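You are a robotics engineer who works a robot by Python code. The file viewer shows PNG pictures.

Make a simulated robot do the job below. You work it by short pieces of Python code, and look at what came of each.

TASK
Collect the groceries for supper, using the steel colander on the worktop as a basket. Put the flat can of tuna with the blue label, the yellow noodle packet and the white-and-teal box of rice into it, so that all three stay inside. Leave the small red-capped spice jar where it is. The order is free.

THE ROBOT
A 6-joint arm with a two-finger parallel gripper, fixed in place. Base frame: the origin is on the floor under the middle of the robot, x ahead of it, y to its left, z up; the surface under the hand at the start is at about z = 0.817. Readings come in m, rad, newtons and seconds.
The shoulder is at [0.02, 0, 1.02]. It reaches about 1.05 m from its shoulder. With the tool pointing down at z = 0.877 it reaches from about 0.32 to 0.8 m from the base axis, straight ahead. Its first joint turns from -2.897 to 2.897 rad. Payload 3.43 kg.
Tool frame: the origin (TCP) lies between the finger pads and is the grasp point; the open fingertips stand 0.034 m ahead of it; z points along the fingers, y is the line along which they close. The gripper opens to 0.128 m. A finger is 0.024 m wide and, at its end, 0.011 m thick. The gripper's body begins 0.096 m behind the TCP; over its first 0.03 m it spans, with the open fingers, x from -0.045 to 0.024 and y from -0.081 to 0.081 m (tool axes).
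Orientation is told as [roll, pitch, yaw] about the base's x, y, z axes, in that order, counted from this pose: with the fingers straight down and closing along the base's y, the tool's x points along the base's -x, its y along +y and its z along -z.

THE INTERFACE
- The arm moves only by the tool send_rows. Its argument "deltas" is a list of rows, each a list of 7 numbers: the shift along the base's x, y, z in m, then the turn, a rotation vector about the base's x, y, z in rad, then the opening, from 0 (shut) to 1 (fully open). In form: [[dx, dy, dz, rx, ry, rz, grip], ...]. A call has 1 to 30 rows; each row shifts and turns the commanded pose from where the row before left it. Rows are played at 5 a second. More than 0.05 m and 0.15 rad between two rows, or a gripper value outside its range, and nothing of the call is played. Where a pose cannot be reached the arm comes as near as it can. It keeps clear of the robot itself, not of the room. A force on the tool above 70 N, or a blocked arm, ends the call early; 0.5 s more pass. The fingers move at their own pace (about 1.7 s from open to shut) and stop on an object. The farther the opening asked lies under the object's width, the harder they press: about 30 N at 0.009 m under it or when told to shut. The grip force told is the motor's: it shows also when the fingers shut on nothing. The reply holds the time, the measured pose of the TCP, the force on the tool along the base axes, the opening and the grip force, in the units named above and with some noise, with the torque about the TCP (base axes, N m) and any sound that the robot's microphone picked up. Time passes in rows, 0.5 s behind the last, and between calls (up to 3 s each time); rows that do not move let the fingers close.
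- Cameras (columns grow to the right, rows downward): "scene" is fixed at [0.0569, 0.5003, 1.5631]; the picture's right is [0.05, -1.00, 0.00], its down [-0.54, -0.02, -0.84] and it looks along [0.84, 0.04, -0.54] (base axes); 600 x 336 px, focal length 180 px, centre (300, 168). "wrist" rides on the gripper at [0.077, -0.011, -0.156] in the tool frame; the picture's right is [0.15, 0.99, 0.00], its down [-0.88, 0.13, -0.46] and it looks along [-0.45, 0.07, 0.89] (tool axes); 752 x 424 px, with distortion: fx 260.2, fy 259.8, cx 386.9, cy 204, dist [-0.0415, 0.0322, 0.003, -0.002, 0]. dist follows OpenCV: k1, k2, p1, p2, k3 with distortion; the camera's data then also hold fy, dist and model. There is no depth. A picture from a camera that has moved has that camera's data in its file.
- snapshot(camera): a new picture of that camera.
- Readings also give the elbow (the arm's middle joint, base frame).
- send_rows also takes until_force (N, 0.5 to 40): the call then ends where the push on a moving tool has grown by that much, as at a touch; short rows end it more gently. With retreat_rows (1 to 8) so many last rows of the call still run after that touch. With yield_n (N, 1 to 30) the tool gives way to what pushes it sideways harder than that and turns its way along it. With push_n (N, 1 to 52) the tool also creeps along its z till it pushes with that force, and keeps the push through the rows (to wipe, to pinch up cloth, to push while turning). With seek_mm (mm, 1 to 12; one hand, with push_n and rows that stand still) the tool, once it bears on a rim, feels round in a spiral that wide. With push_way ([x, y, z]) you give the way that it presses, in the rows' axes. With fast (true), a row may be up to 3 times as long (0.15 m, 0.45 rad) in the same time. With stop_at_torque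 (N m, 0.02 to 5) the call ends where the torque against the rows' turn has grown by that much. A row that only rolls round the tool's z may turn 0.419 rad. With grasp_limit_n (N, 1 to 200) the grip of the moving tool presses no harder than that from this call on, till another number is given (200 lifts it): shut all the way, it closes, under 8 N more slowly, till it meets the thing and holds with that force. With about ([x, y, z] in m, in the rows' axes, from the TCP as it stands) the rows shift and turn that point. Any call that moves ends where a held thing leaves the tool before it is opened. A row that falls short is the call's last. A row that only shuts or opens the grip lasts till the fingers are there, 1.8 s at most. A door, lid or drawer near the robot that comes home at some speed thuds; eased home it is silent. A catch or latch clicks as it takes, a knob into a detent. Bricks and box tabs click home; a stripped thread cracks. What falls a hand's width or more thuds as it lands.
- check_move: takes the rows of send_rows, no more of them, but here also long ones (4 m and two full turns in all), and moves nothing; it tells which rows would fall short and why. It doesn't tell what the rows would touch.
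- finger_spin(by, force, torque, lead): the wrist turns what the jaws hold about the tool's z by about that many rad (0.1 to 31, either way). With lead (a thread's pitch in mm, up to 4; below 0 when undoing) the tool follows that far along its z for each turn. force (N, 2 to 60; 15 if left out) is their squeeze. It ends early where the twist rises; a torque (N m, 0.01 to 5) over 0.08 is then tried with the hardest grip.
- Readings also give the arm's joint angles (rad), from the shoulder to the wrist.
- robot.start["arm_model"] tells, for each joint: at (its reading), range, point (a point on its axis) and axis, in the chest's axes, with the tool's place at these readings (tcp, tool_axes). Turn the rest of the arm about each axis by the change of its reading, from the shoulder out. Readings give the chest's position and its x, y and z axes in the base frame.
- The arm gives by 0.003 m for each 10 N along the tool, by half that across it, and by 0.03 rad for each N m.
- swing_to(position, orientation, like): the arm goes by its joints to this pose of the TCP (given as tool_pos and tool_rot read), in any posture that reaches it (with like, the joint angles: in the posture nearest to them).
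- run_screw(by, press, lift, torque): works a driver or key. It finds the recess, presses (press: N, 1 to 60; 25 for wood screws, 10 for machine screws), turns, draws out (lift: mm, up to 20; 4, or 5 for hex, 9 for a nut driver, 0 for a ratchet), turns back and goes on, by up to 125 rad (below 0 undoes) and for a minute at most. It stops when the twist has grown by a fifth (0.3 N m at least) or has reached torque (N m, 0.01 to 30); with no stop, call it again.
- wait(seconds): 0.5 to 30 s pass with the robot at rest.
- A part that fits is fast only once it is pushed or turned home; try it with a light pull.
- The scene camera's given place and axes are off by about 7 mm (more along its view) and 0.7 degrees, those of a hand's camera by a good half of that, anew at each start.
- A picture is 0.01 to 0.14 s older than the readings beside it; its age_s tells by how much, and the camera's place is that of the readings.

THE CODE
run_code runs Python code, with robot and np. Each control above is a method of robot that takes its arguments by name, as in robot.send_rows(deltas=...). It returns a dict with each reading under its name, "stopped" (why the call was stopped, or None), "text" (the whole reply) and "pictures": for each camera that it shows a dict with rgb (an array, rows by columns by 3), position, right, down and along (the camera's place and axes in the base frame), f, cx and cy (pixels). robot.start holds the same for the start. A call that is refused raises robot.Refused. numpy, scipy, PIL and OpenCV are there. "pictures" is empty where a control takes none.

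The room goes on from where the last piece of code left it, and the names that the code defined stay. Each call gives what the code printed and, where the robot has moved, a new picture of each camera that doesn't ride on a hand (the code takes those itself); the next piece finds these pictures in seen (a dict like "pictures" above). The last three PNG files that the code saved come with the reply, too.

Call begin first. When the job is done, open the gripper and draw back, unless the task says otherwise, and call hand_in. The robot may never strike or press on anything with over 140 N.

Request:
begin()

```text
The code runs in /workdir/runs/start0.
t: 0.0
tool_pos: [0.4396, -0.2481, 1.1558]
tool_rot: [0.001, 0.0, 0.001]
ft_force: [0.0, -0.6, 0.3]
wrist_torque: [0.01, 0.02, 0.0]
gripper_width: 0.128
finger_force: 0.1
joint angles: [0.534, 0.112, 0.0, 1.566, 0.0, 1.464, -0.534]
elbow: [0.096, -0.0431, 1.4115]
chest position: [-0.0003, -0.0, 1.0188]
chest axes: [[1.0, -0.0002, -0.0002], [0.0002, 1.0, 0.0], [0.0002, 0.0, 1.0]]
at 0 s; pictures: scene
```

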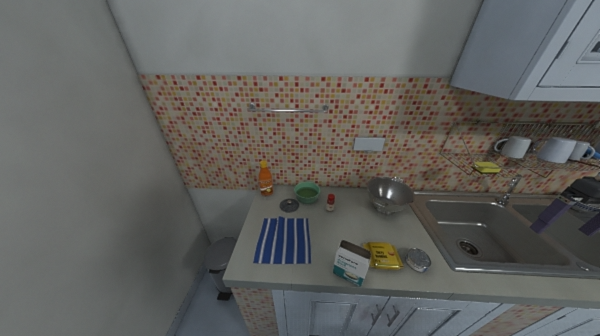

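```python
from PIL import Image
import cv2
print(robot.start.keys())
print(robot.start['arm_model'])
s=robot.snapshot(camera='scene'); p=s['pictures']['scene']
print({k:v for k,v in p.items() if k!='rgb'})
Image.fromarray(p['rgb']).crop((220,140,460,310)).resize((1440,1020),Image.LANCZOS).save('s.png')
w=robot.snapshot(camera='wrist'); q=w['pictures']['wrist']
print({k:v for k,v in q.items() if k!='rgb'})
Image.fromarray(q['rgb']).resize((1504,848),Image.LANCZOS).save('w.png')
print(w['text'])
```

```text
dict_keys(['stopped', 'text', 't', 'tool_pos', 'tool_rot', 'ft_force', 'wrist_torque', 'gripper_width', 'finger_force', 'joint angles', 'elbow', 'chest position', 'chest axes', 'pictures', 'arm_model'])
{'at': [0.53372, 0.11222, 0.0, 1.56556, -0.00017, 1.46381, -0.53337], 'range': [[-2.86234, 2.86234], [-1.46608, 2.05949], [0.0, 0.0], [0.03491, 2.56563], [-2.86234, 2.86234], [-2.00713, 2.00713], [-3.00197, 3.00197]], 'point': [[0.0198, 0.0, -0.1735], [0.0197, 0.0, 0.0015], [0.0312, -0.0068, 0.1202], [0.0923, -0.043, 0.3929], [0.206, -0.1101, 0.419], [0.4398, -0.2483, 0.3899], [0.4398, -0.2483, 0.3199]], 'axis': [[0.0002, 0.0, -1.0], [0.5088, 0.8609, 0.0001], [0.0, 0.0, 0.0], [0.5088, 0.8609, 0.0001], [0.856, -0.5059, -0.1066], [0.5088, 0.8609, 0.0], [0.0002, -0.0001, -1.0]], 'slides': [False, False, False, False, False, False, False], 'tcp': [0.4398, -0.2483, 0.1389], 'tool_axes': [[-1.0, 0.0003, -0.0002], [0.0003, 1.0, -0.0001], [0.0002, -0.0001, -1.0]]}
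{'position': array([0.0569, 0.5003, 1.5631]), 'right': array([ 0.0458, -0.999 ,  0.    ]), 'down': array([-0.5392, -0.0247, -0.8418]), 'along': array([ 0.841 ,  0.0385, -0.5397]), 'f': 180.2, 'cx': 300.0, 'cy': 168.0, 'age_s': 0.036}
{'position': array([ 0.3627, -0.2589,  1.3109]), 'right': array([-0.1467,  0.9892,  0.0012]), 'down': array([0.8806, 0.1301, 0.4556]), 'along': array([ 0.4505,  0.0679, -0.8903]), 'f': 260.2, 'cx': 386.9, 'cy': 204.0, 'fy': 259.8, 'dist': array([-0.0415,  0.0322,  0.003 , -0.002 ,  0.    ]), 'model': 'radial', 'age_s': 0.017}
taken
at 0 s; pictures: s.png, w.png
```

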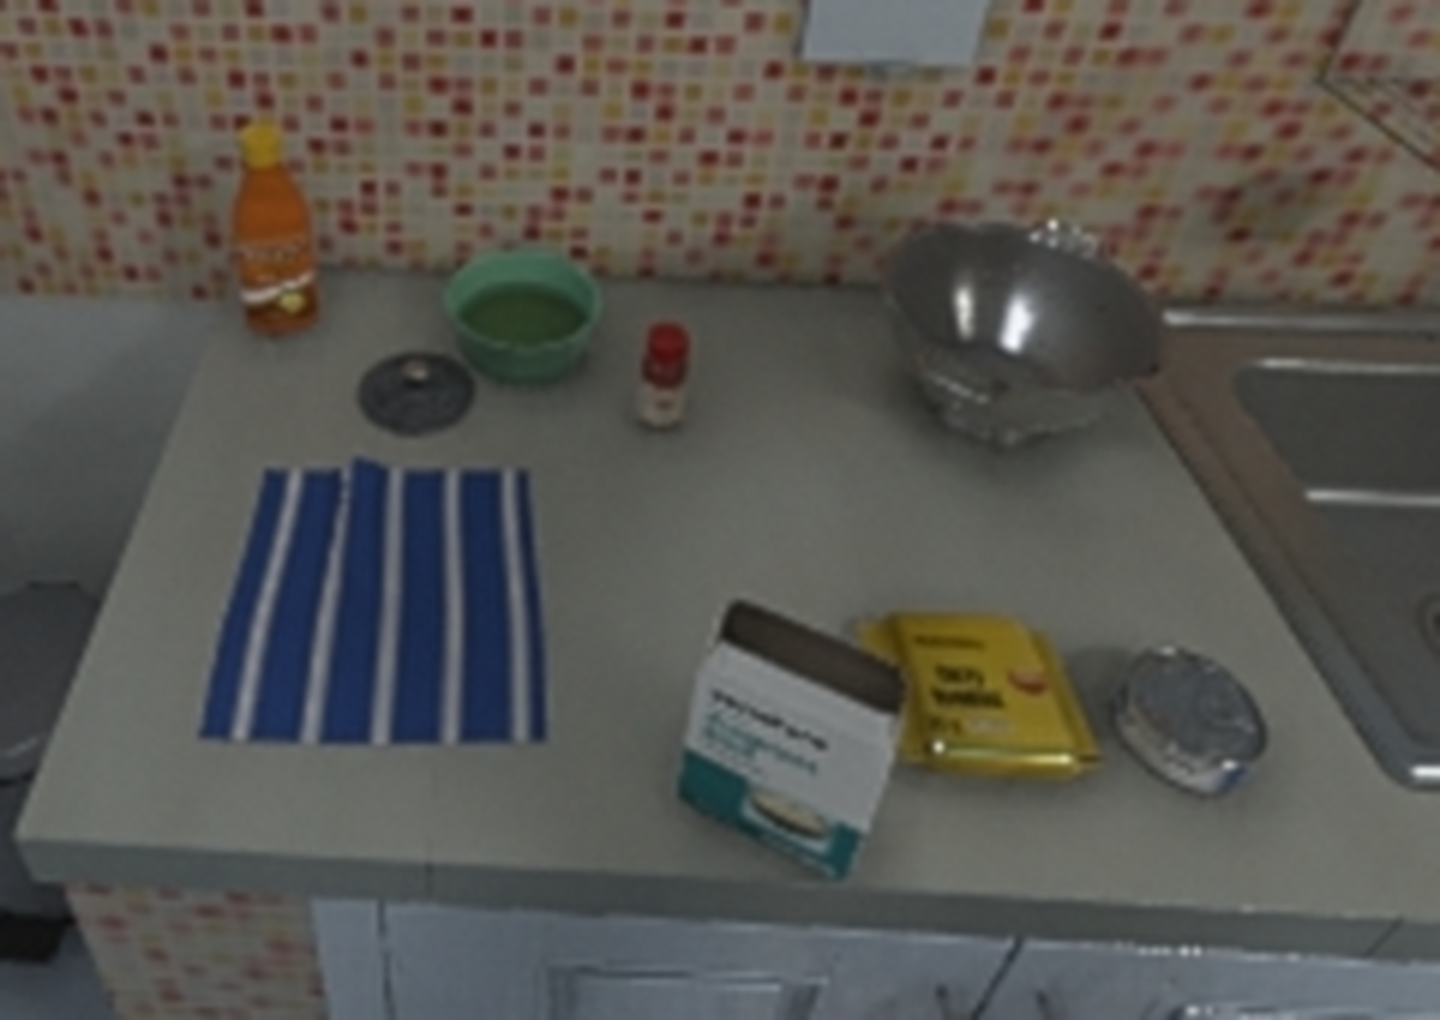

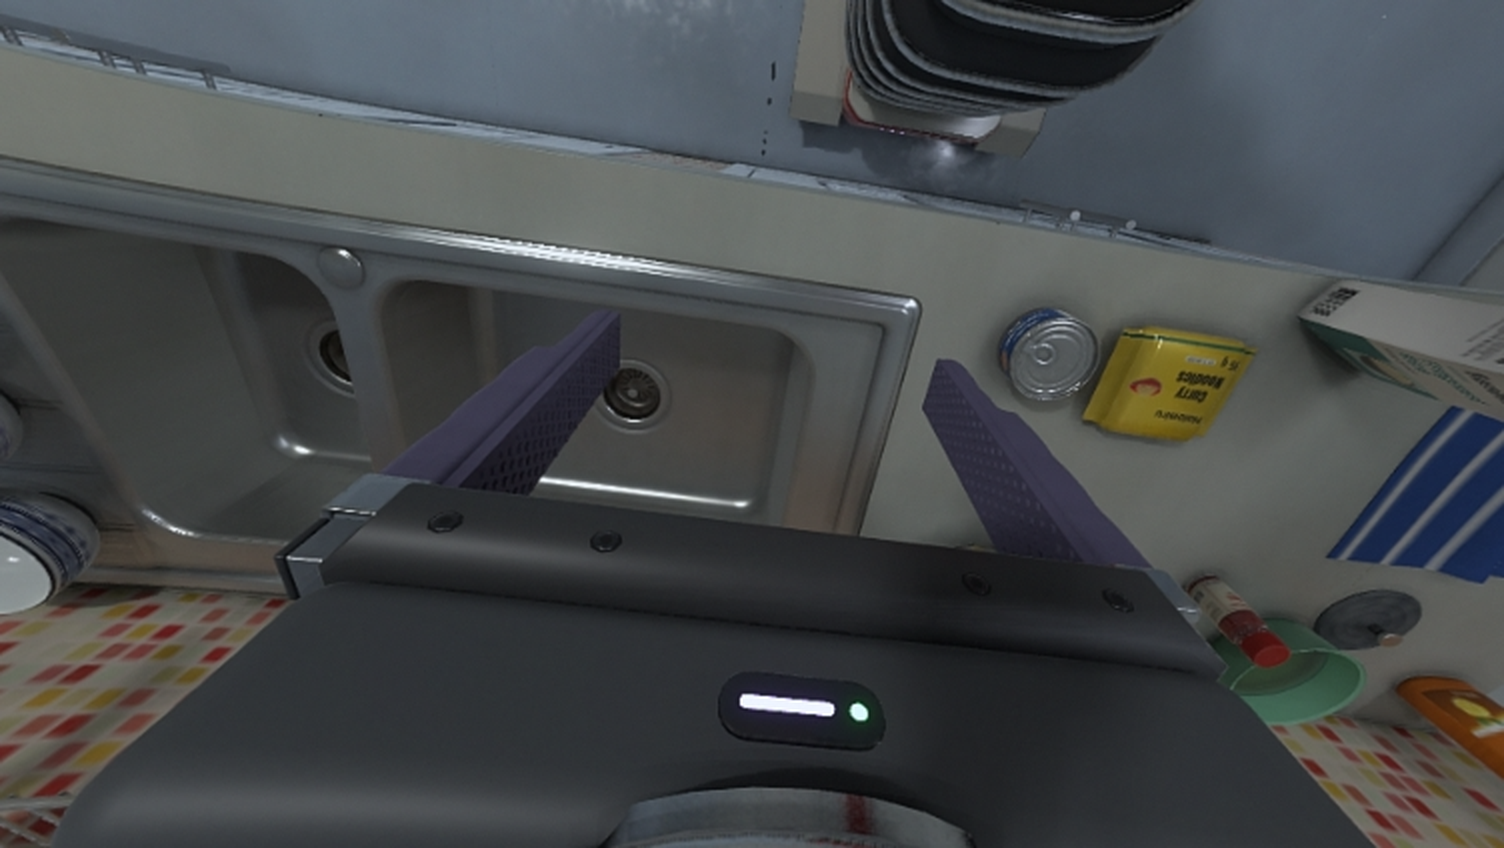

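```python
from scipy.spatial.transform import Rotation as Rot
def ray(p,u,v):
    if 'dist' in p:
        K=np.array([[p['f'],0,p['cx']],[0,p['fy'],p['cy']],[0,0,1.]])
        xy=cv2.undistortPointsIter(np.array([[[u,v]]],float),K,np.array(p['dist'],float),None,None,(3,100,1e-9))[0,0]
    else: xy=np.array([(u-p['cx'])/p['f'],(v-p['cy'])/p['f']])
    d=np.array(p['along'])+xy[0]*np.array(p['right'])+xy[1]*np.array(p['down'])
    return np.array(p['position']),d/np.linalg.norm(d)
def onz(p,u,v,z):
    o,d=ray(p,u,v); return o+d*(z-o[2])/d[2]
def tri(*obs):
    A=np.zeros((3,3));b=np.zeros(3);R=[]
    for p,u,v in obs:
        o,d=ray(p,u,v);M=np.eye(3)-np.outer(d,d);A+=M;b+=M@o;R.append((o,M))
    x=np.linalg.solve(A,b)
    return x.round(4),[round(float(np.linalg.norm(M@(x-o))),4) for o,M in R]
def proj(p,X):
    X=np.atleast_2d(np.array(X,float))-np.array(p['position'])
    c=np.stack([X@p['right'],X@p['down'],X@p['along']],1)
    K=np.array([[p['f'],0,p['cx']],[0,p.get('fy',p['f']),p['cy']],[0,0,1.]])
    return cv2.projectPoints(c,np.zeros(3),np.zeros(3),K,np.array(p.get('dist',np.zeros(5)),float))[0][:,0]
S0=p;W0=q
def sc(x,y): return (220+x/6,140+y/6)
print('can',tri((S0,*sc(1195,705)),(W0,1055/2,356/2)))
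print('cap',tri((S0,*sc(668,337)),(W0,1272/2,653/2)))
print('towel',tri((S0,*sc(527,470)),(W0,1328/2,556/2)))
print('lid',tri((S0,*sc(417,370)),(W0,1390/2,640/2)))
print('noodle logo',tri((S0,*sc(1028,680)),(W0,1145/2,386/2)))
for n,xy in dict(col=(1000,420),box1=(680,798),box2=(840,878),edge=(20,840),edge2=(1400,915),back=(800,285)).items():
    print(n,onz(S0,*sc(*xy),0.817),onz(S0,*sc(*xy),0.9))
```

```text
can (array([0.5006, 0.0319, 0.8558]), [0.0017, 0.0017])
cap (array([0.7826, 0.368 , 0.9228]), [0.0025, 0.0025])
towel (array([0.7123, 0.4888, 0.8253]), [0.0029, 0.0029])
lid (array([0.8037, 0.5936, 0.8547]), [0.002, 0.002])
noodle logo (array([0.5179, 0.1363, 0.8508]), [0.0011, 0.0011])
col [0.8044718  0.04637245 0.817     ] [0.72130807 0.09686968 0.9       ]
box1 [0.44456872 0.38392648 0.817     ] [0.40144246 0.39687247 0.9       ]
box2 [0.39984857 0.28835105 0.817     ] [0.36169721 0.31192934 0.9       ]
edge [0.39831459 0.81489439 0.817     ] [0.36033388 0.77989729 0.9       ]
edge2 [ 0.39454423 -0.05105519  0.817     ] [0.35698295 0.01028039 0.9       ]
back [0.99864977 0.1929573  0.817     ] [0.89388468 0.22714769 0.9       ]
at 0 s; pictures: none, as the robot has not moved
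```

```python
R0=np.diag([-1.,1,-1])
cur={'p':np.array([0.4396,-0.2481,1.1558]),'R':Rot.identity(),'g':1.0}
last={}
def show(r):
    print({k:(r[k]) for k in ['t','tool_pos','tool_rot','ft_force','wrist_torque','gripper_width','finger_force','stopped'] if k in r})
    for l in r['text'].split('\n'):
        if any(w in l.lower() for w in ['sound','short','thud','heard','left']): print('  !!',l)
def sync(r):
    cur['p']=np.array(r['tool_pos']); cur['R']=Rot.from_euler('xyz',r['tool_rot'])
def rows_to(p=None,R=None,g=None,step=0.03,rstep=0.1,n=None):
    p=cur['p'] if p is None else np.array(p,float)
    R=cur['R'] if R is None else R
    g=cur['g'] if g is None else g
    d=p-cur['p']; rv=(R*cur['R'].inv()).as_rotvec()
    if n is None: n=max(1,int(np.ceil(np.linalg.norm(d)/step)),int(np.ceil(np.linalg.norm(rv)/rstep)))
    return [[*map(float,d/n),*map(float,rv/n),float(g)] for _ in range(n)],p,R,g
def go(p=None,R=None,g=None,step=0.03,rstep=0.1,n=None,quiet=False,**kw):
    rows,p,R,g=rows_to(p,R,g,step,rstep,n)
    for i in range(0,len(rows),30):
        r=robot.send_rows(deltas=rows[i:i+30],**kw)
        if r['stopped']: break
    cur['g']=g
    if r['stopped']: sync(r); print(r['text'])
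    else: cur['p']=p;cur['R']=R
    last['r']=r
    if not quiet: show(r)
    return r
def chk(p=None,R=None):
    rows,_,_,_=rows_to(p,R,None,0.05,0.15)
    print(robot.check_move(deltas=rows[:30])['text'])
def E(r=0,p=0,y=0): return Rot.from_euler('xyz',[r,p,y],degrees=True)
def wsnap(name='w.png',sc=2):
    q=robot.snapshot(camera='wrist')['pictures']['wrist']
    Image.fromarray(q['rgb']).resize((752*sc,424*sc),Image.LANCZOS).save(name); return q
def ssnap(name='s.png',box=(320,150,460,300),k=7):
    q=robot.snapshot(camera='scene')['pictures']['scene']
    Image.fromarray(q['rgb']).crop(box).resize(((box[2]-box[0])*k,(box[3]-box[1])*k),Image.LANCZOS).save(name); return q
r=go([0.50,0.08,1.16]); print(r['text'])
W1=wsnap('w1.png')
r=go([0.72,0.08,1.16])
W2=wsnap('w2.png')
```

```text
{'t': 3.5, 'tool_pos': [0.5, 0.0796, 1.1588], 'tool_rot': [0.001, 0.0, 0.001], 'ft_force': [0.9, -0.5, 0.3], 'wrist_torque': [0.0, 0.01, 0.01], 'gripper_width': 0.128, 'finger_force': 0.0, 'stopped': None}
t: 3.5
tool_pos: [0.5, 0.0796, 1.1588]
tool_rot: [0.001, 0.0, 0.001]
ft_force: [0.9, -0.5, 0.3]
wrist_torque: [0.0, 0.01, 0.01]
gripper_width: 0.128
finger_force: 0.0
joint angles: [-0.164, 0.108, 0.0, 1.562, 0.0, 1.471, 0.164]
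elbow: [0.1021, 0.0145, 1.4128]
joints allow a turn about the tool's z of: [2.793, -3.142]
chest position: [-0.0002, -0.0, 1.0188]
chest axes: [[1.0, -0.0002, -0.0003], [0.0002, 1.0, 0.0], [0.0003, 0.0, 1.0]]
{'t': 5.9, 'tool_pos': [0.7192, 0.0781, 1.1565], 'tool_rot': [0.001, 0.0, 0.001], 'ft_force': [0.5, 0.6, 0.0], 'wrist_torque': [0.0, 0.0, 0.01], 'gripper_width': 0.128, 'finger_force': 0.1, 'stopped': None}
at 6 s; pictures: scene, w1.png, w2.png
```

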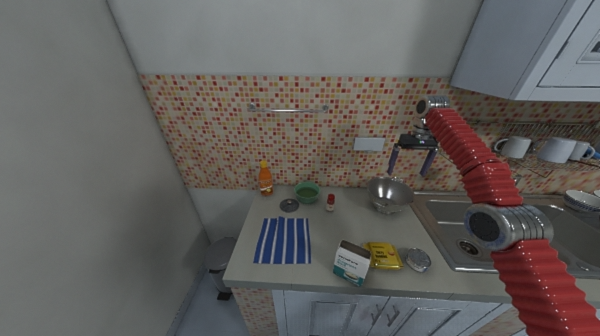

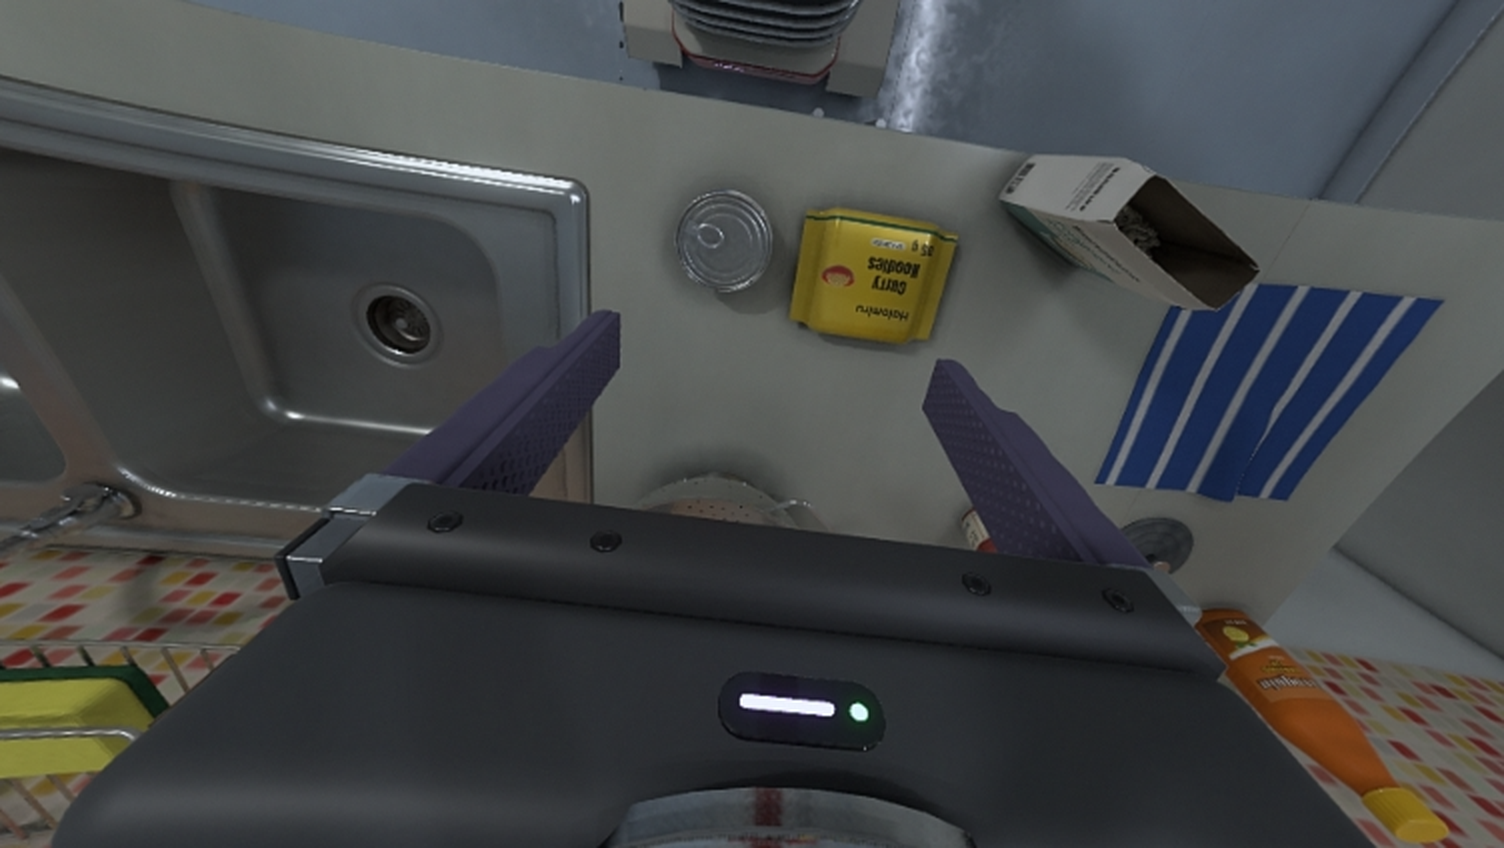

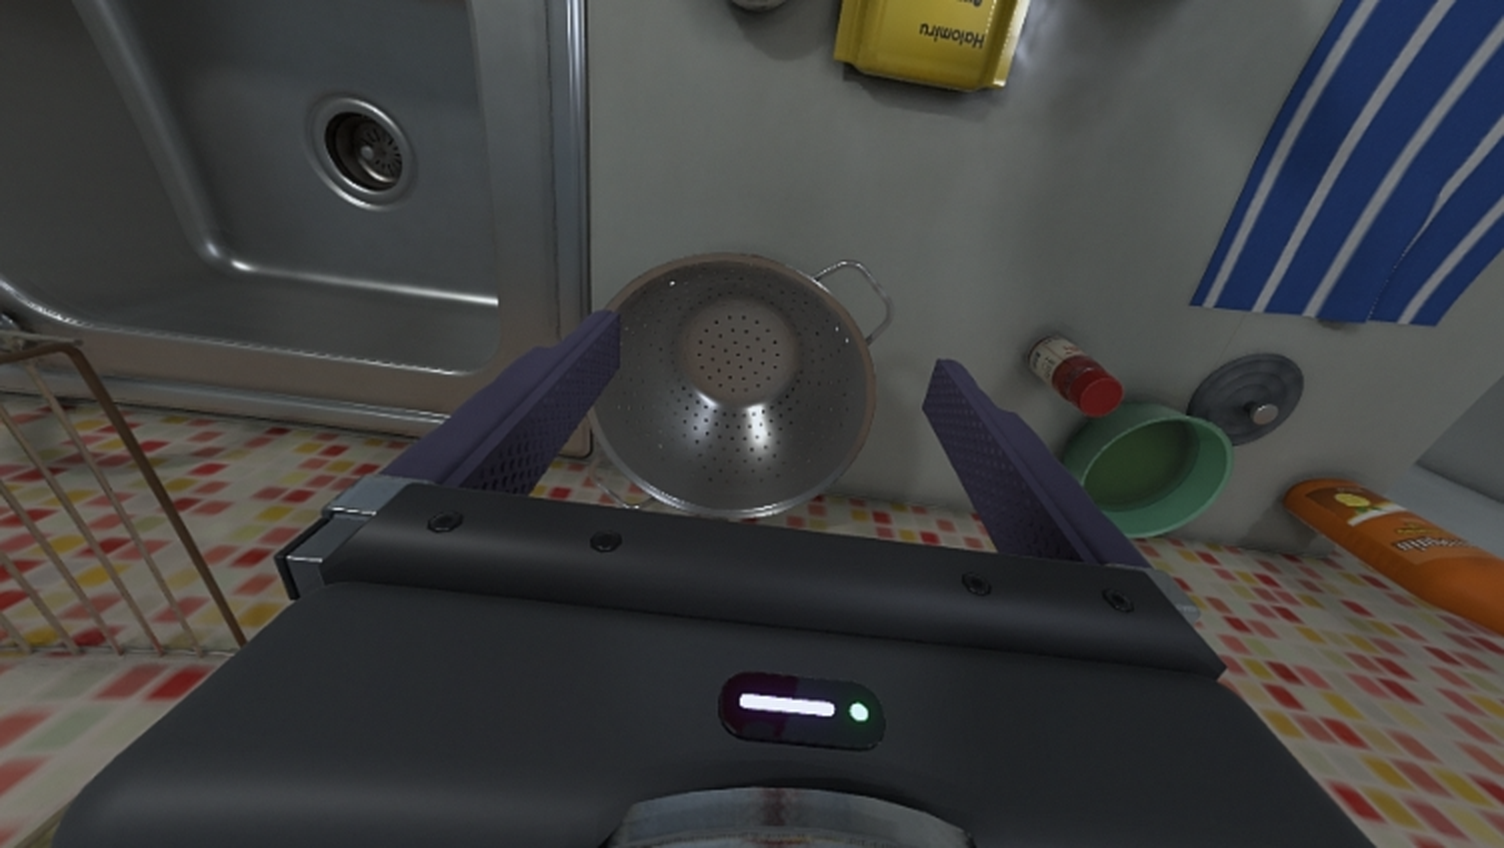

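```python
r=go([0.70,0.2,1.16])
W3=wsnap('w3.png')
r=go([0.50,0.33,1.18])
W4=wsnap('w4.png')
r=go([0.40,0.33,1.16])
W5=wsnap('w5.png')
```

```text
{'t': 7.1, 'tool_pos': [0.7027, 0.1735, 1.1565], 'tool_rot': [-0.002, -0.003, -0.002], 'ft_force': [0.1, 0.2, -0.4], 'wrist_torque': [0.0, 0.0, 0.0], 'gripper_width': 0.128, 'finger_force': 0.0, 'stopped': None}
  !! out of reach, approached as far as the arm can: row 5 (row 5: joint 5 at its end (1 is at the shoulder); short by 0.024 m and 0.0 rad)
{'t': 9.5, 'tool_pos': [0.5018, 0.3041, 1.18], 'tool_rot': [-0.003, -0.008, -0.002], 'ft_force': [0.7, -0.1, -0.4], 'wrist_torque': [0.02, 0.04, 0.0], 'gripper_width': 0.128, 'finger_force': 0.0, 'stopped': None}
{'t': 10.7, 'tool_pos': [0.4025, 0.3057, 1.1597], 'tool_rot': [-0.002, -0.008, -0.001], 'ft_force': [0.0, -0.3, 0.3], 'wrist_torque': [0.0, -0.02, -0.04], 'gripper_width': 0.128, 'finger_force': 0.0, 'stopped': None}
at 11 s; pictures: scene, w3.png, w4.png, w5.png
```

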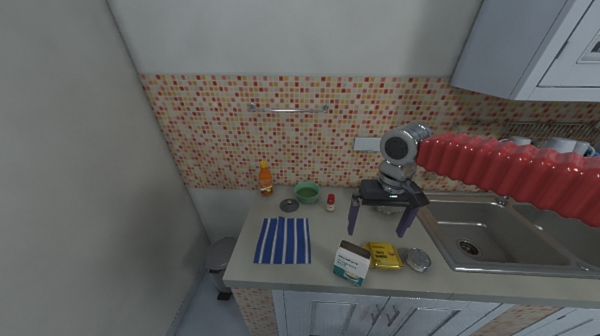

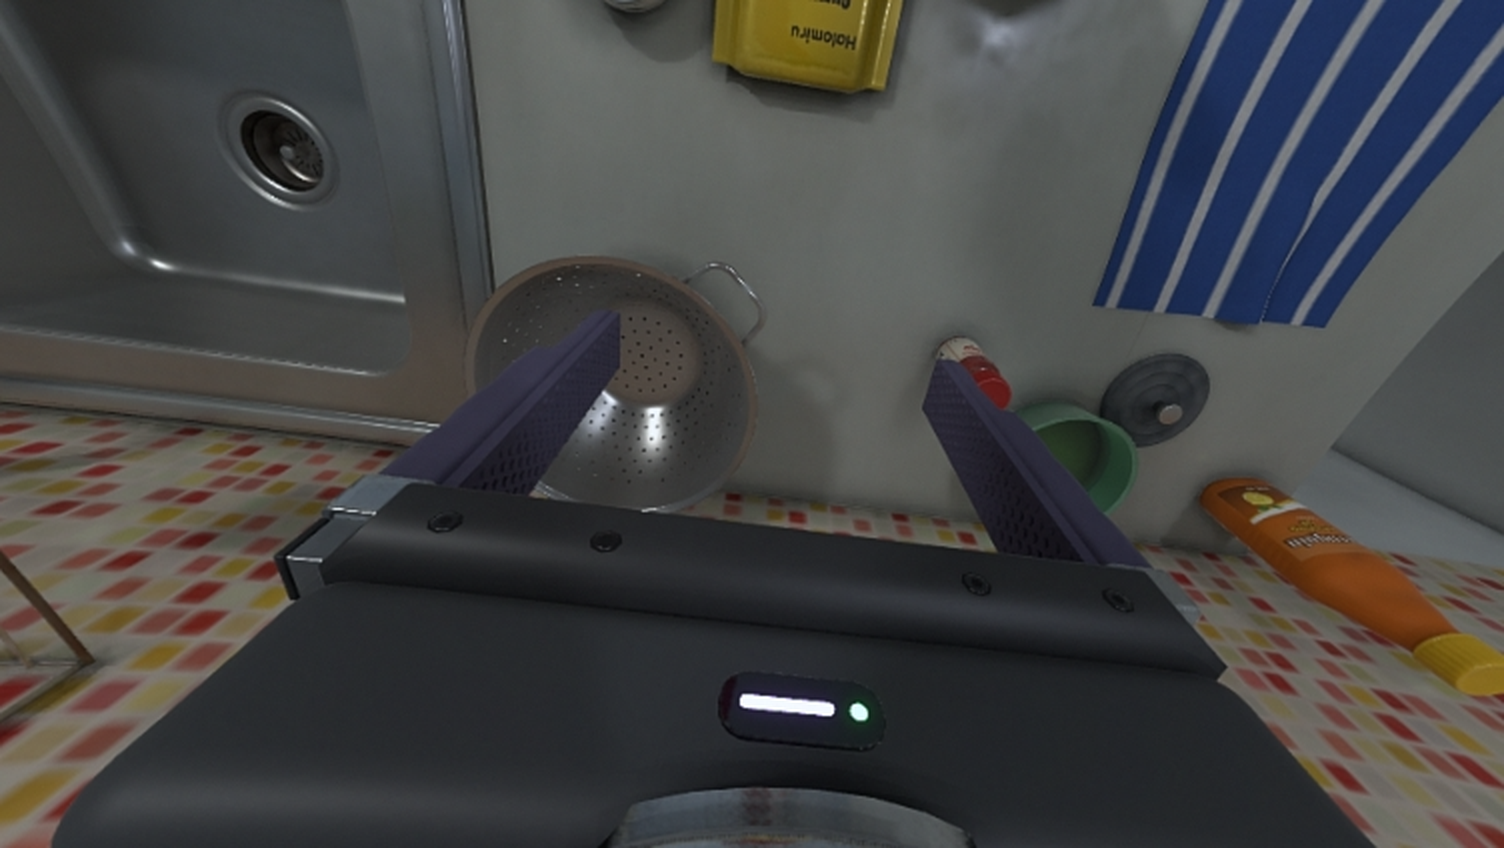

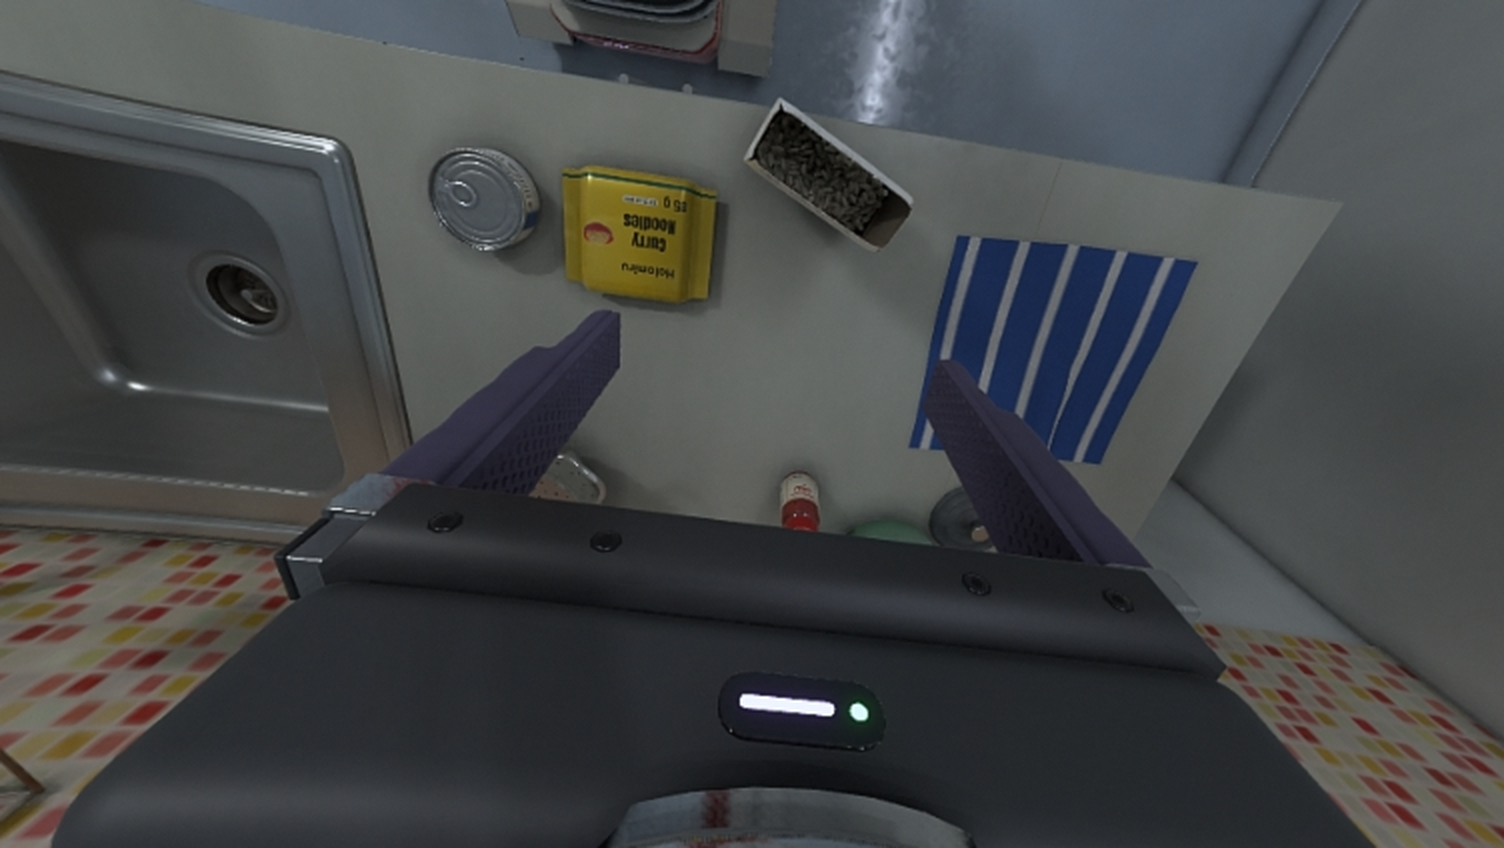

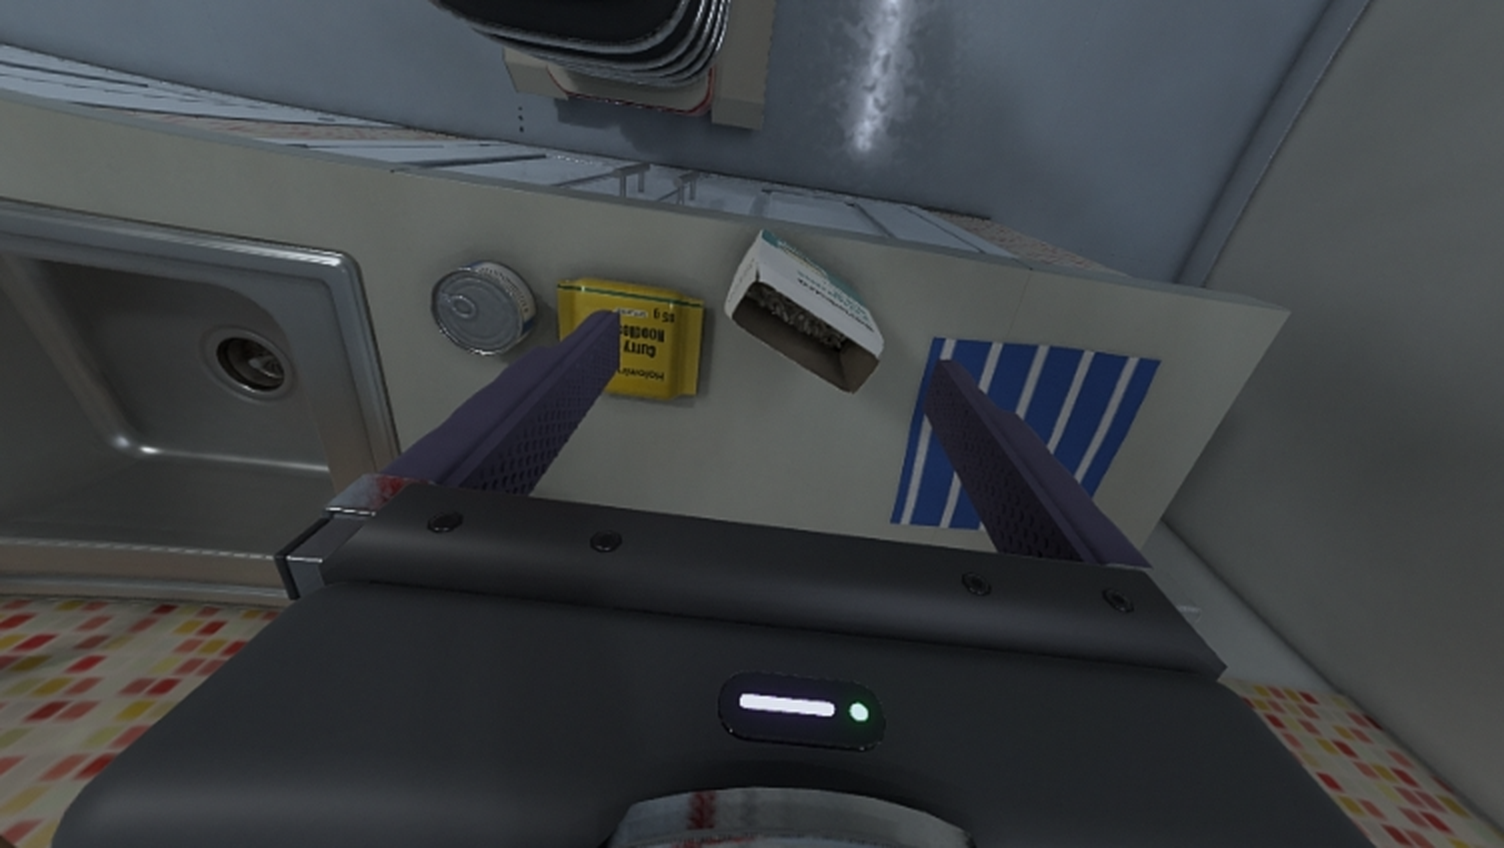

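```python
sync(last['r']); print(last['r']['text'])
def crop(q,box,k,name):
    im=Image.fromarray(q['rgb']).crop(box).resize(((box[2]-box[0])*k,(box[3]-box[1])*k),Image.BICUBIC)
    a=np.array(im).astype(float); a=255*(a/255)**0.75
    Image.fromarray(a.astype(np.uint8)).save(name)
def T(*o): return tri(*[(q,u/2-0.25,v/2-0.25) for q,u,v in o])
print('box top corners')
print(T((W1,1113,220),(W4,745,161),(W5,729,316)))
print(T((W1,1157,175),(W4,781,99),(W5,755,278)))
print(T((W1,1259,267),(W4,913,205),(W5,881,361)))
print(T((W1,1219,309),(W4,877,252),(W5,853,393)))
print('box bottom',T((W1,1031,155),(W5,763,230)), onz(W1,1031/2,155/2,0.817),onz(W1,1000/2,197/2,0.817))
print('towel',T((W1,1096,483),(W2,1191,304),(W3,1094,304),(W4,909,446),(W5,891,521)))
print('towel',T((W1,1443,300),(W4,1197,262),(W5,1160,361)))
print('noodle',T((W1,806,211),(W4,563,170),(W5,558,281)),T((W1,958,235),(W4,718,190),(W5,704,299)),T((W1,790,318),(W4,566,279),(W2,835,60),(W3,713,61)),T((W1,932,340),(W4,708,297),(W2,1005,86),(W3,885,90)))
print('logo',T((W1,838,276),(W4,598,234),(W0,1145,386)))
print('can tab',T((W1,708,235),(W4,459,194),(W5,459,305),(W0,1043,352)))
print('col centre',T((W2,738,354),(W3,647,355)))
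print('col handle',T((W2,848,262),(W3,717,264)))
crop(W4,(350,30,480,140),8,'a.png'); crop(W2,(280,110,460,270),6,'b.png'); crop(W1,(320,60,650,190),4,'c.png')
```

```text
t: 10.7
tool_pos: [0.4025, 0.3057, 1.1597]
tool_rot: [-0.002, -0.008, -0.001]
ft_force: [0.0, -0.3, 0.3]
wrist_torque: [0.0, -0.02, -0.04]
gripper_width: 0.128
finger_force: 0.0
joint angles: [-0.677, 0.106, 0.0, 1.562, -0.005, 1.466, 0.677]
elbow: [0.0862, 0.053, 1.4118]
joints allow a turn about the tool's z of: [2.269, -3.665]
chest position: [-0.0002, -0.0, 1.0188]
chest axes: [[1.0, -0.0001, -0.0002], [0.0001, 1.0, 0.0], [0.0002, 0.0, 1.0]]
box top corners
(array([0.4319, 0.2764, 0.9854]), [0.0014, 0.0033, 0.002])
(array([0.4013, 0.2912, 0.9873]), [0.002, 0.0026, 0.0007])
(array([0.4449, 0.3835, 0.984 ]), [0.0014, 0.0006, 0.0018])
(array([0.4737, 0.3686, 0.987 ]), [0.0014, 0.0029, 0.0016])
box bottom (array([0.3963, 0.2909, 0.8168]), [0.0017, 0.0017]) [0.39508635 0.29058835 0.817     ] [0.43237438 0.27516276 0.817     ]
towel (array([0.7159, 0.4945, 0.8152]), [0.0004, 0.0013, 0.0012, 0.0016, 0.0013])
towel (array([0.4626, 0.7162, 0.8214]), [0.0009, 0.0005, 0.0004])
noodle (array([0.4713, 0.1037, 0.8212]), [0.001, 0.0004, 0.0006]) (array([0.4691, 0.2446, 0.823 ]), [0.0004, 0.0007, 0.0006]) (array([0.5715, 0.1053, 0.8229]), [0.001, 0.0011, 0.0008, 0.001]) (array([0.57  , 0.2459, 0.8271]), [0.0015, 0.0011, 0.0012, 0.0013])
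logo (array([0.5194, 0.1413, 0.8426]), [0.0011, 0.0009, 0.0007])
can tab (array([0.4999, 0.0218, 0.848 ]), [0.0008, 0.0018, 0.0004, 0.0013])
col centre (array([0.845 , 0.0575, 0.7934]), [0.0004, 0.0004])
col handle (array([0.7106, 0.1324, 0.9193]), [0.0002, 0.0002])
at 11 s; pictures: a.png, b.png, c.png
```

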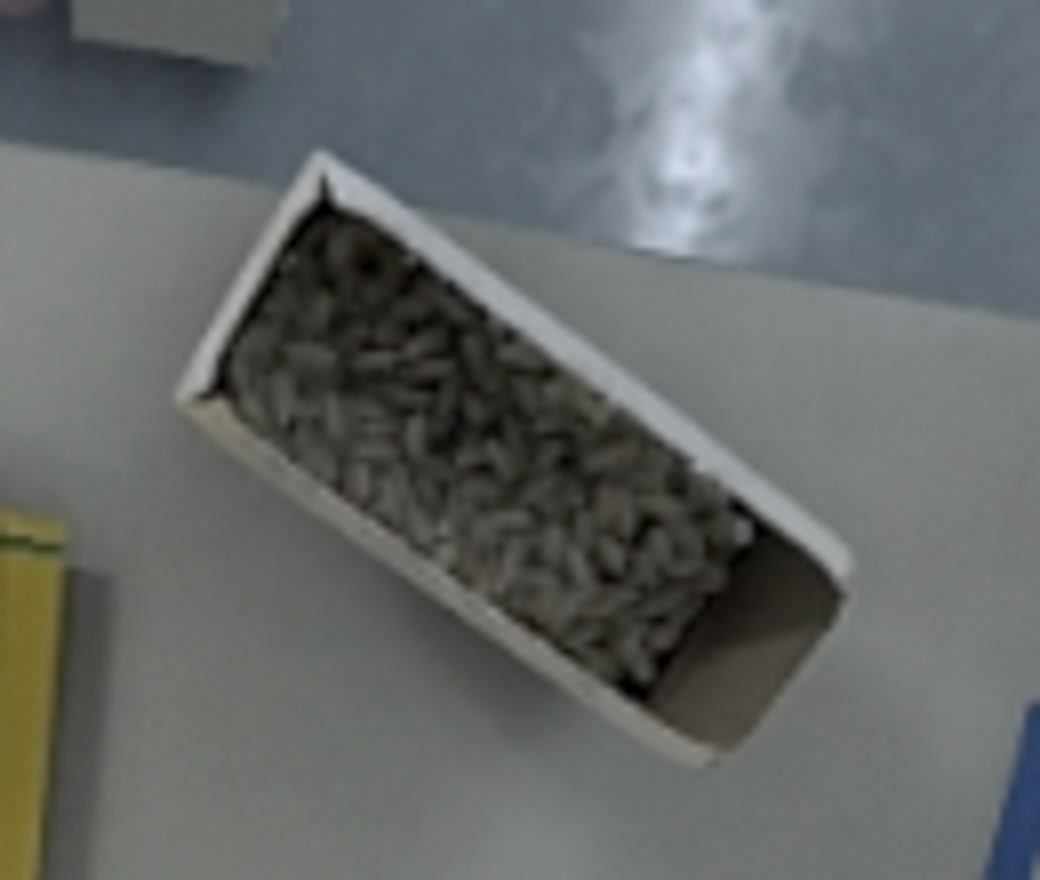

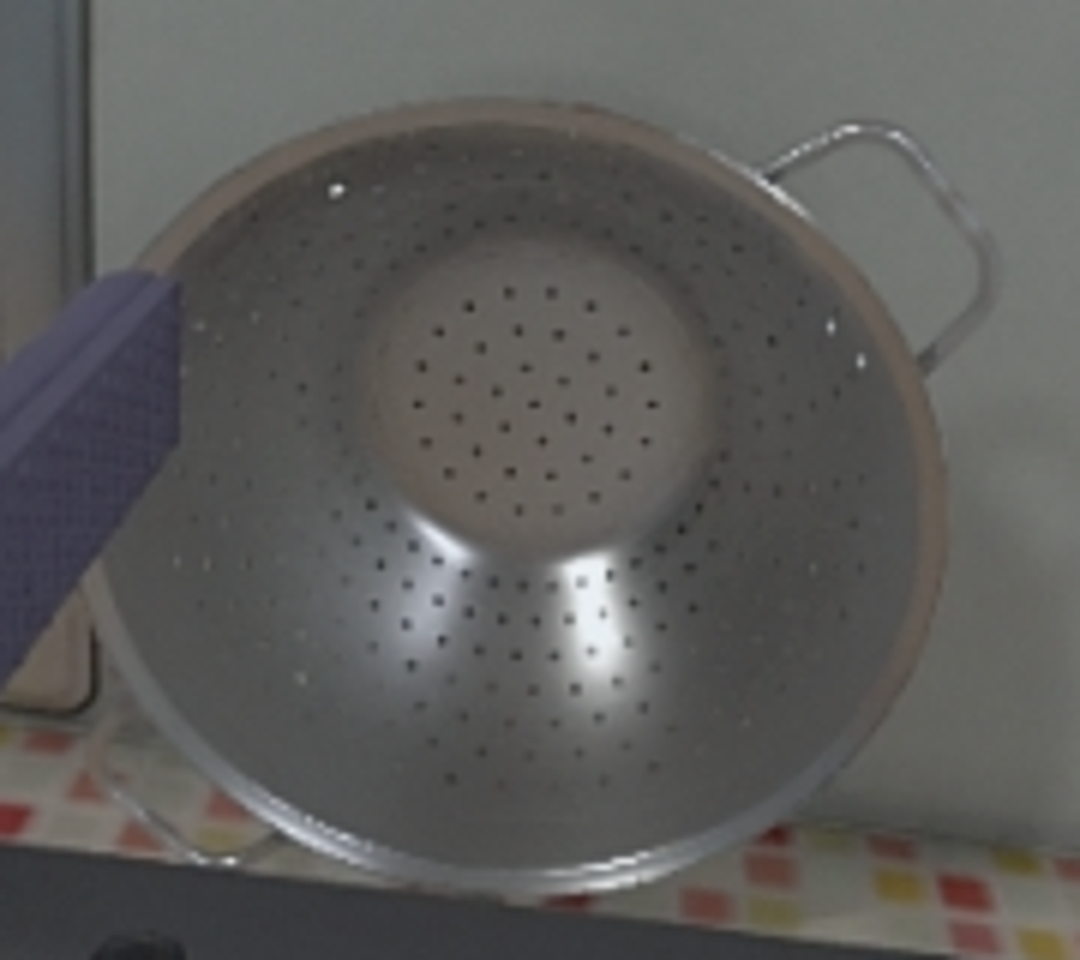

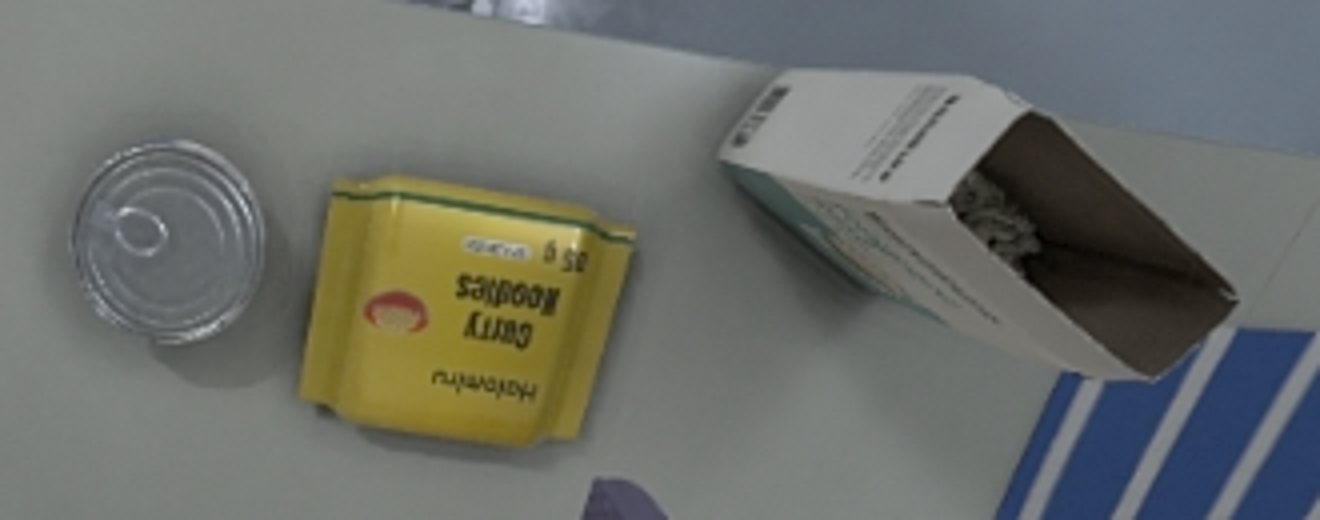

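```python
def go(p=None,R=None,g=None,step=0.03,rstep=0.1,n=None,quiet=False,**kw):
    rows,p,R,g=rows_to(p,R,g,step,rstep,n)
    bad=False
    for i in range(0,len(rows),30):
        r=robot.send_rows(deltas=rows[i:i+30],**kw)
        bad=bool(r['stopped']) or 'out of reach' in r['text']
        if bad: break
    cur['g']=g
    if bad: sync(r); print('** ',r['text'])
    else:
        cur['p']=p;cur['R']=R
        if not quiet: show(r)
    last['r']=r
    return r
cur['R']=Rot.from_euler('xyz',last['r']['tool_rot'])
go([0.55,0.06,1.16],E(0,0,0))
chk([0.76,0.06,1.10],E(0,-20,0))
go([0.66,0.06,1.12],E(0,-30,0))
W6=wsnap('w6.png')
go([0.78,0.06,1.08],E(0,-12,0))
W7=wsnap('w7.png')
print(last['r']['text'])
```

```text
{'t': 13.2, 'tool_pos': [0.55, 0.059, 1.1583], 'tool_rot': [0.004, 0.005, 0.002], 'ft_force': [0.6, -1.0, -0.5], 'wrist_torque': [-0.03, -0.02, -0.01], 'gripper_width': 0.128, 'finger_force': 0.0, 'stopped': None}
every row is in reach
{'t': 14.9, 'tool_pos': [0.6582, 0.0588, 1.1183], 'tool_rot': [0.006, -0.518, 0.0], 'ft_force': [-0.3, -0.2, -0.3], 'wrist_torque': [-0.02, -0.02, 0.01], 'gripper_width': 0.128, 'finger_force': 0.0, 'stopped': None}
{'t': 16.4, 'tool_pos': [0.7798, 0.0579, 1.0797], 'tool_rot': [-0.001, -0.197, 0.004], 'ft_force': [-0.2, -0.5, -0.2], 'wrist_torque': [-0.02, 0.01, -0.01], 'gripper_width': 0.128, 'finger_force': 0.0, 'stopped': None}
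t: 16.4
tool_pos: [0.7798, 0.0579, 1.0797]
tool_rot: [-0.001, -0.197, 0.004]
ft_force: [-0.2, -0.5, -0.2]
wrist_torque: [-0.02, 0.01, -0.01]
gripper_width: 0.128
finger_force: 0.0
joint angles: [-0.082, 0.798, 0.0, 0.731, -0.017, 1.414, 0.08]
elbow: [0.3323, 0.0261, 1.2729]
joints allow a turn about the tool's z of: [2.793, -2.967]
chest position: [-0.0002, -0.0, 1.0188]
chest axes: [[1.0, 0.0, -0.0004], [0.0, 1.0, 0.0], [0.0004, 0.0, 1.0]]
at 16 s; pictures: scene, w6.png, w7.png
```

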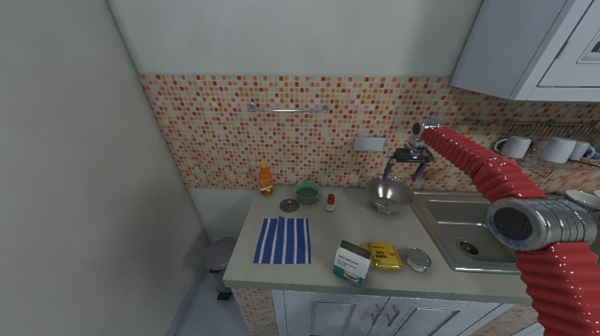

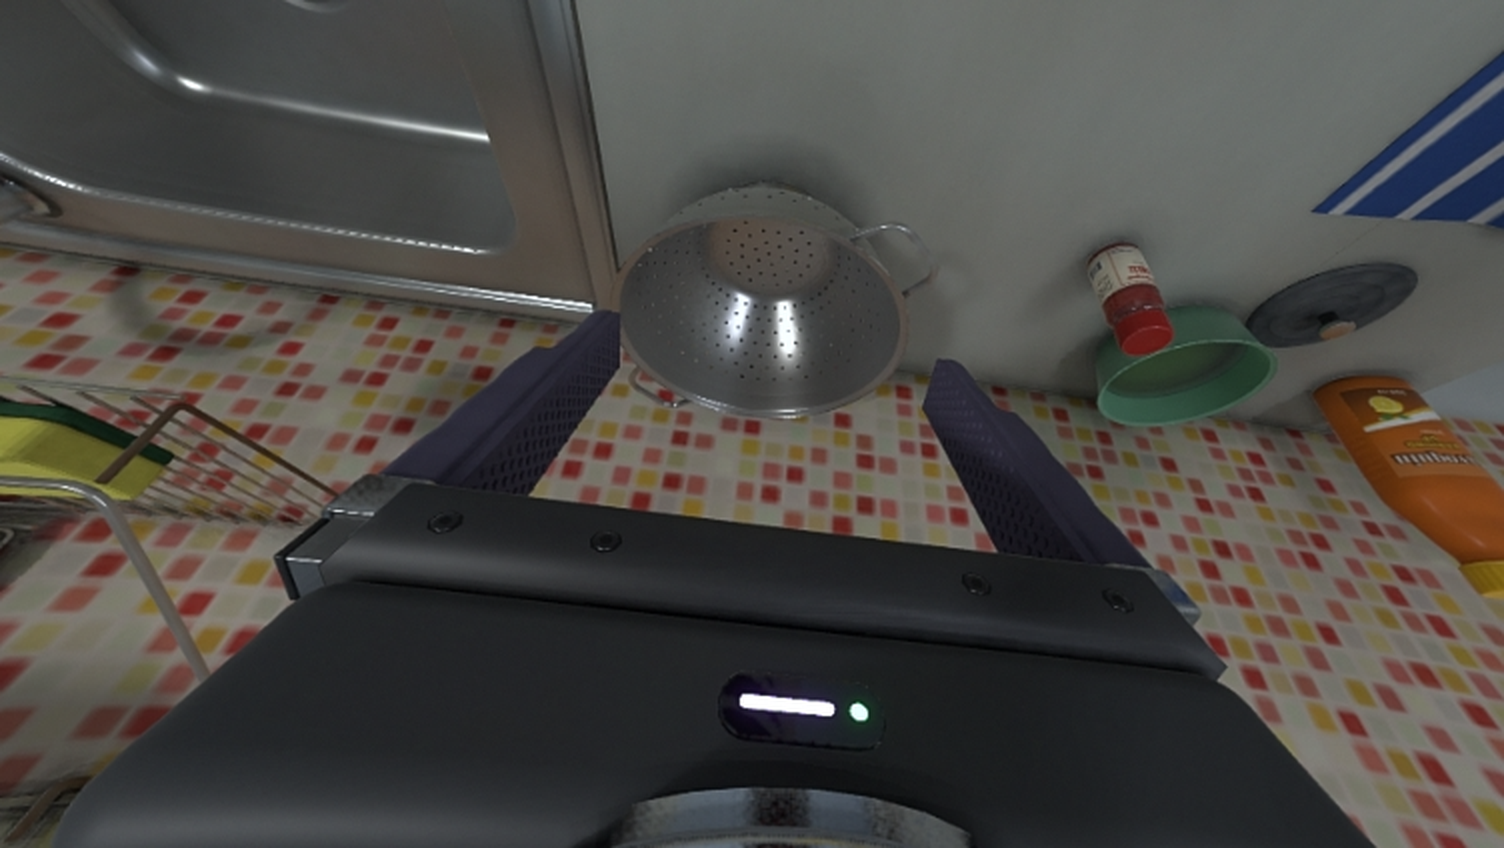

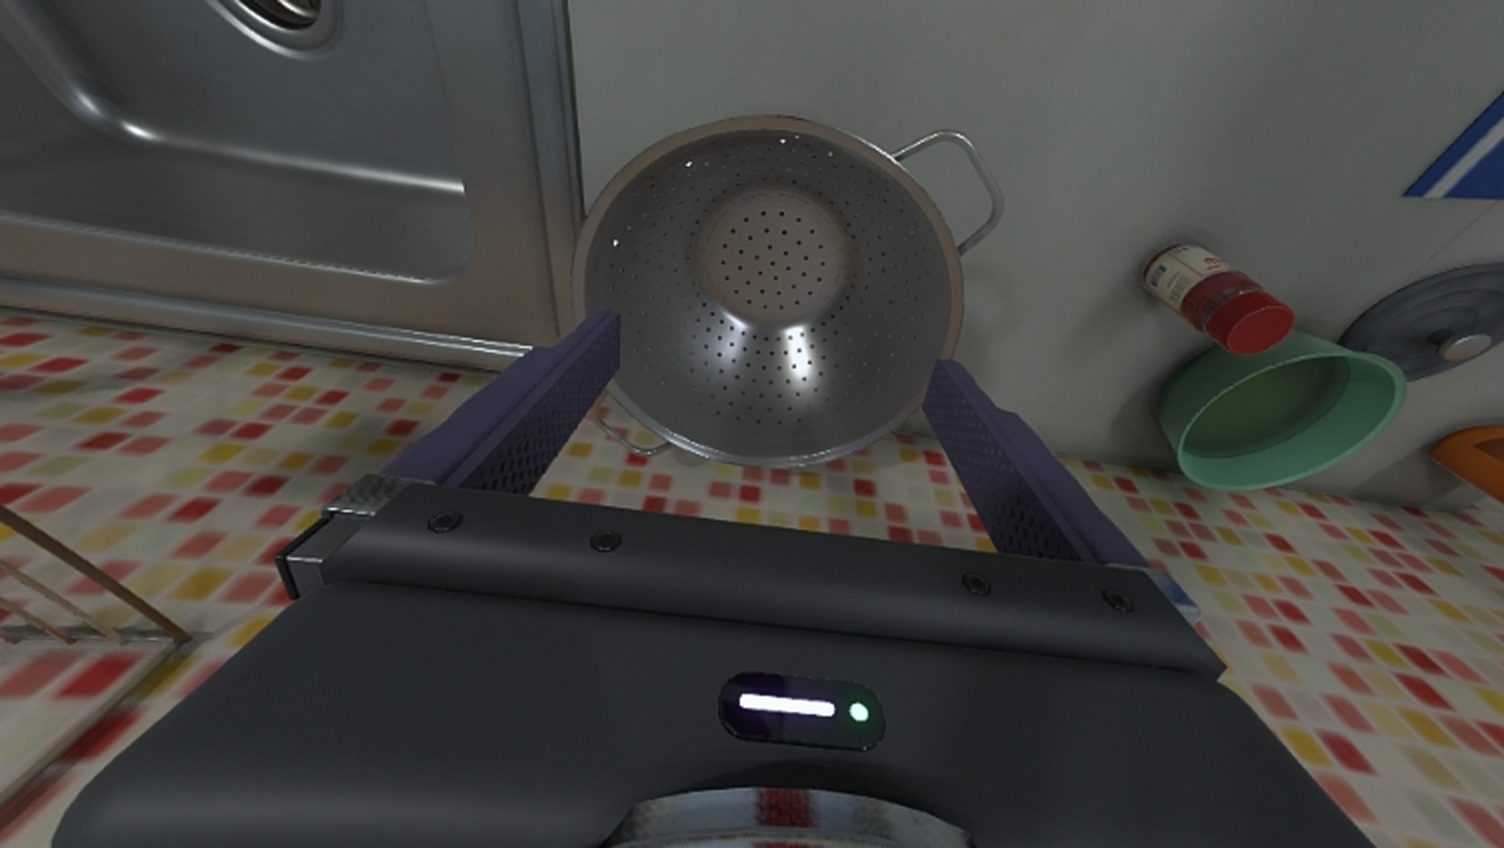

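```python
from scipy.optimize import least_squares
def fitcircle(obs,x0):
    def f(x):
        return [np.linalg.norm(onz(q,u,v,x[2])[:2]-x[:2])-x[3] for q,u,v in obs]
    s=least_squares(f,x0); return s.x.round(4),np.abs(s.fun).max().round(4)
h=lambda q,L:[(q,u/2-.25,v/2-.25) for u,v in L]
obs=h(W7,[(770,114),(571,285),(964,290),(780,467),(900,162),(630,163),(670,443),(890,432)])+h(W6,[(765,215),(909,315),(775,419),(617,290),(860,243),(660,380),(870,390)])+h(W2,[(725,253),(876,380),(735,517),(620,289),(820,495),(650,494)])+h(W3,[(590,256),(466,365),(759,400),(690,285),(700,502)])
print('rim',fitcircle(obs,[0.82,0.06,0.92,0.1]))
print('centre hole',T((W2,738,354.5),(W7,773,263),(W6,767,257)))
print('handle',T((W2,848,262),(W7,945,131),(W6,892,226),(W3,717,264)))
crop(W7,(280,50,510,240),5,'a.png'); crop(W6,(300,80,480,220),6,'b.png')
S1=ssnap('s.png',(355,165,425,225),14)
```

```text
rim (array([0.8285, 0.0599, 0.9438, 0.116 ]), np.float64(0.0044))
centre hole (array([0.8233, 0.0578, 0.8545]), [0.0015, 0.0014, 0.0014])
handle (array([0.7088, 0.1301, 0.9376]), [0.0014, 0.0017, 0.0033, 0.0044])
at 16 s; pictures: a.png, b.png, s.png
```

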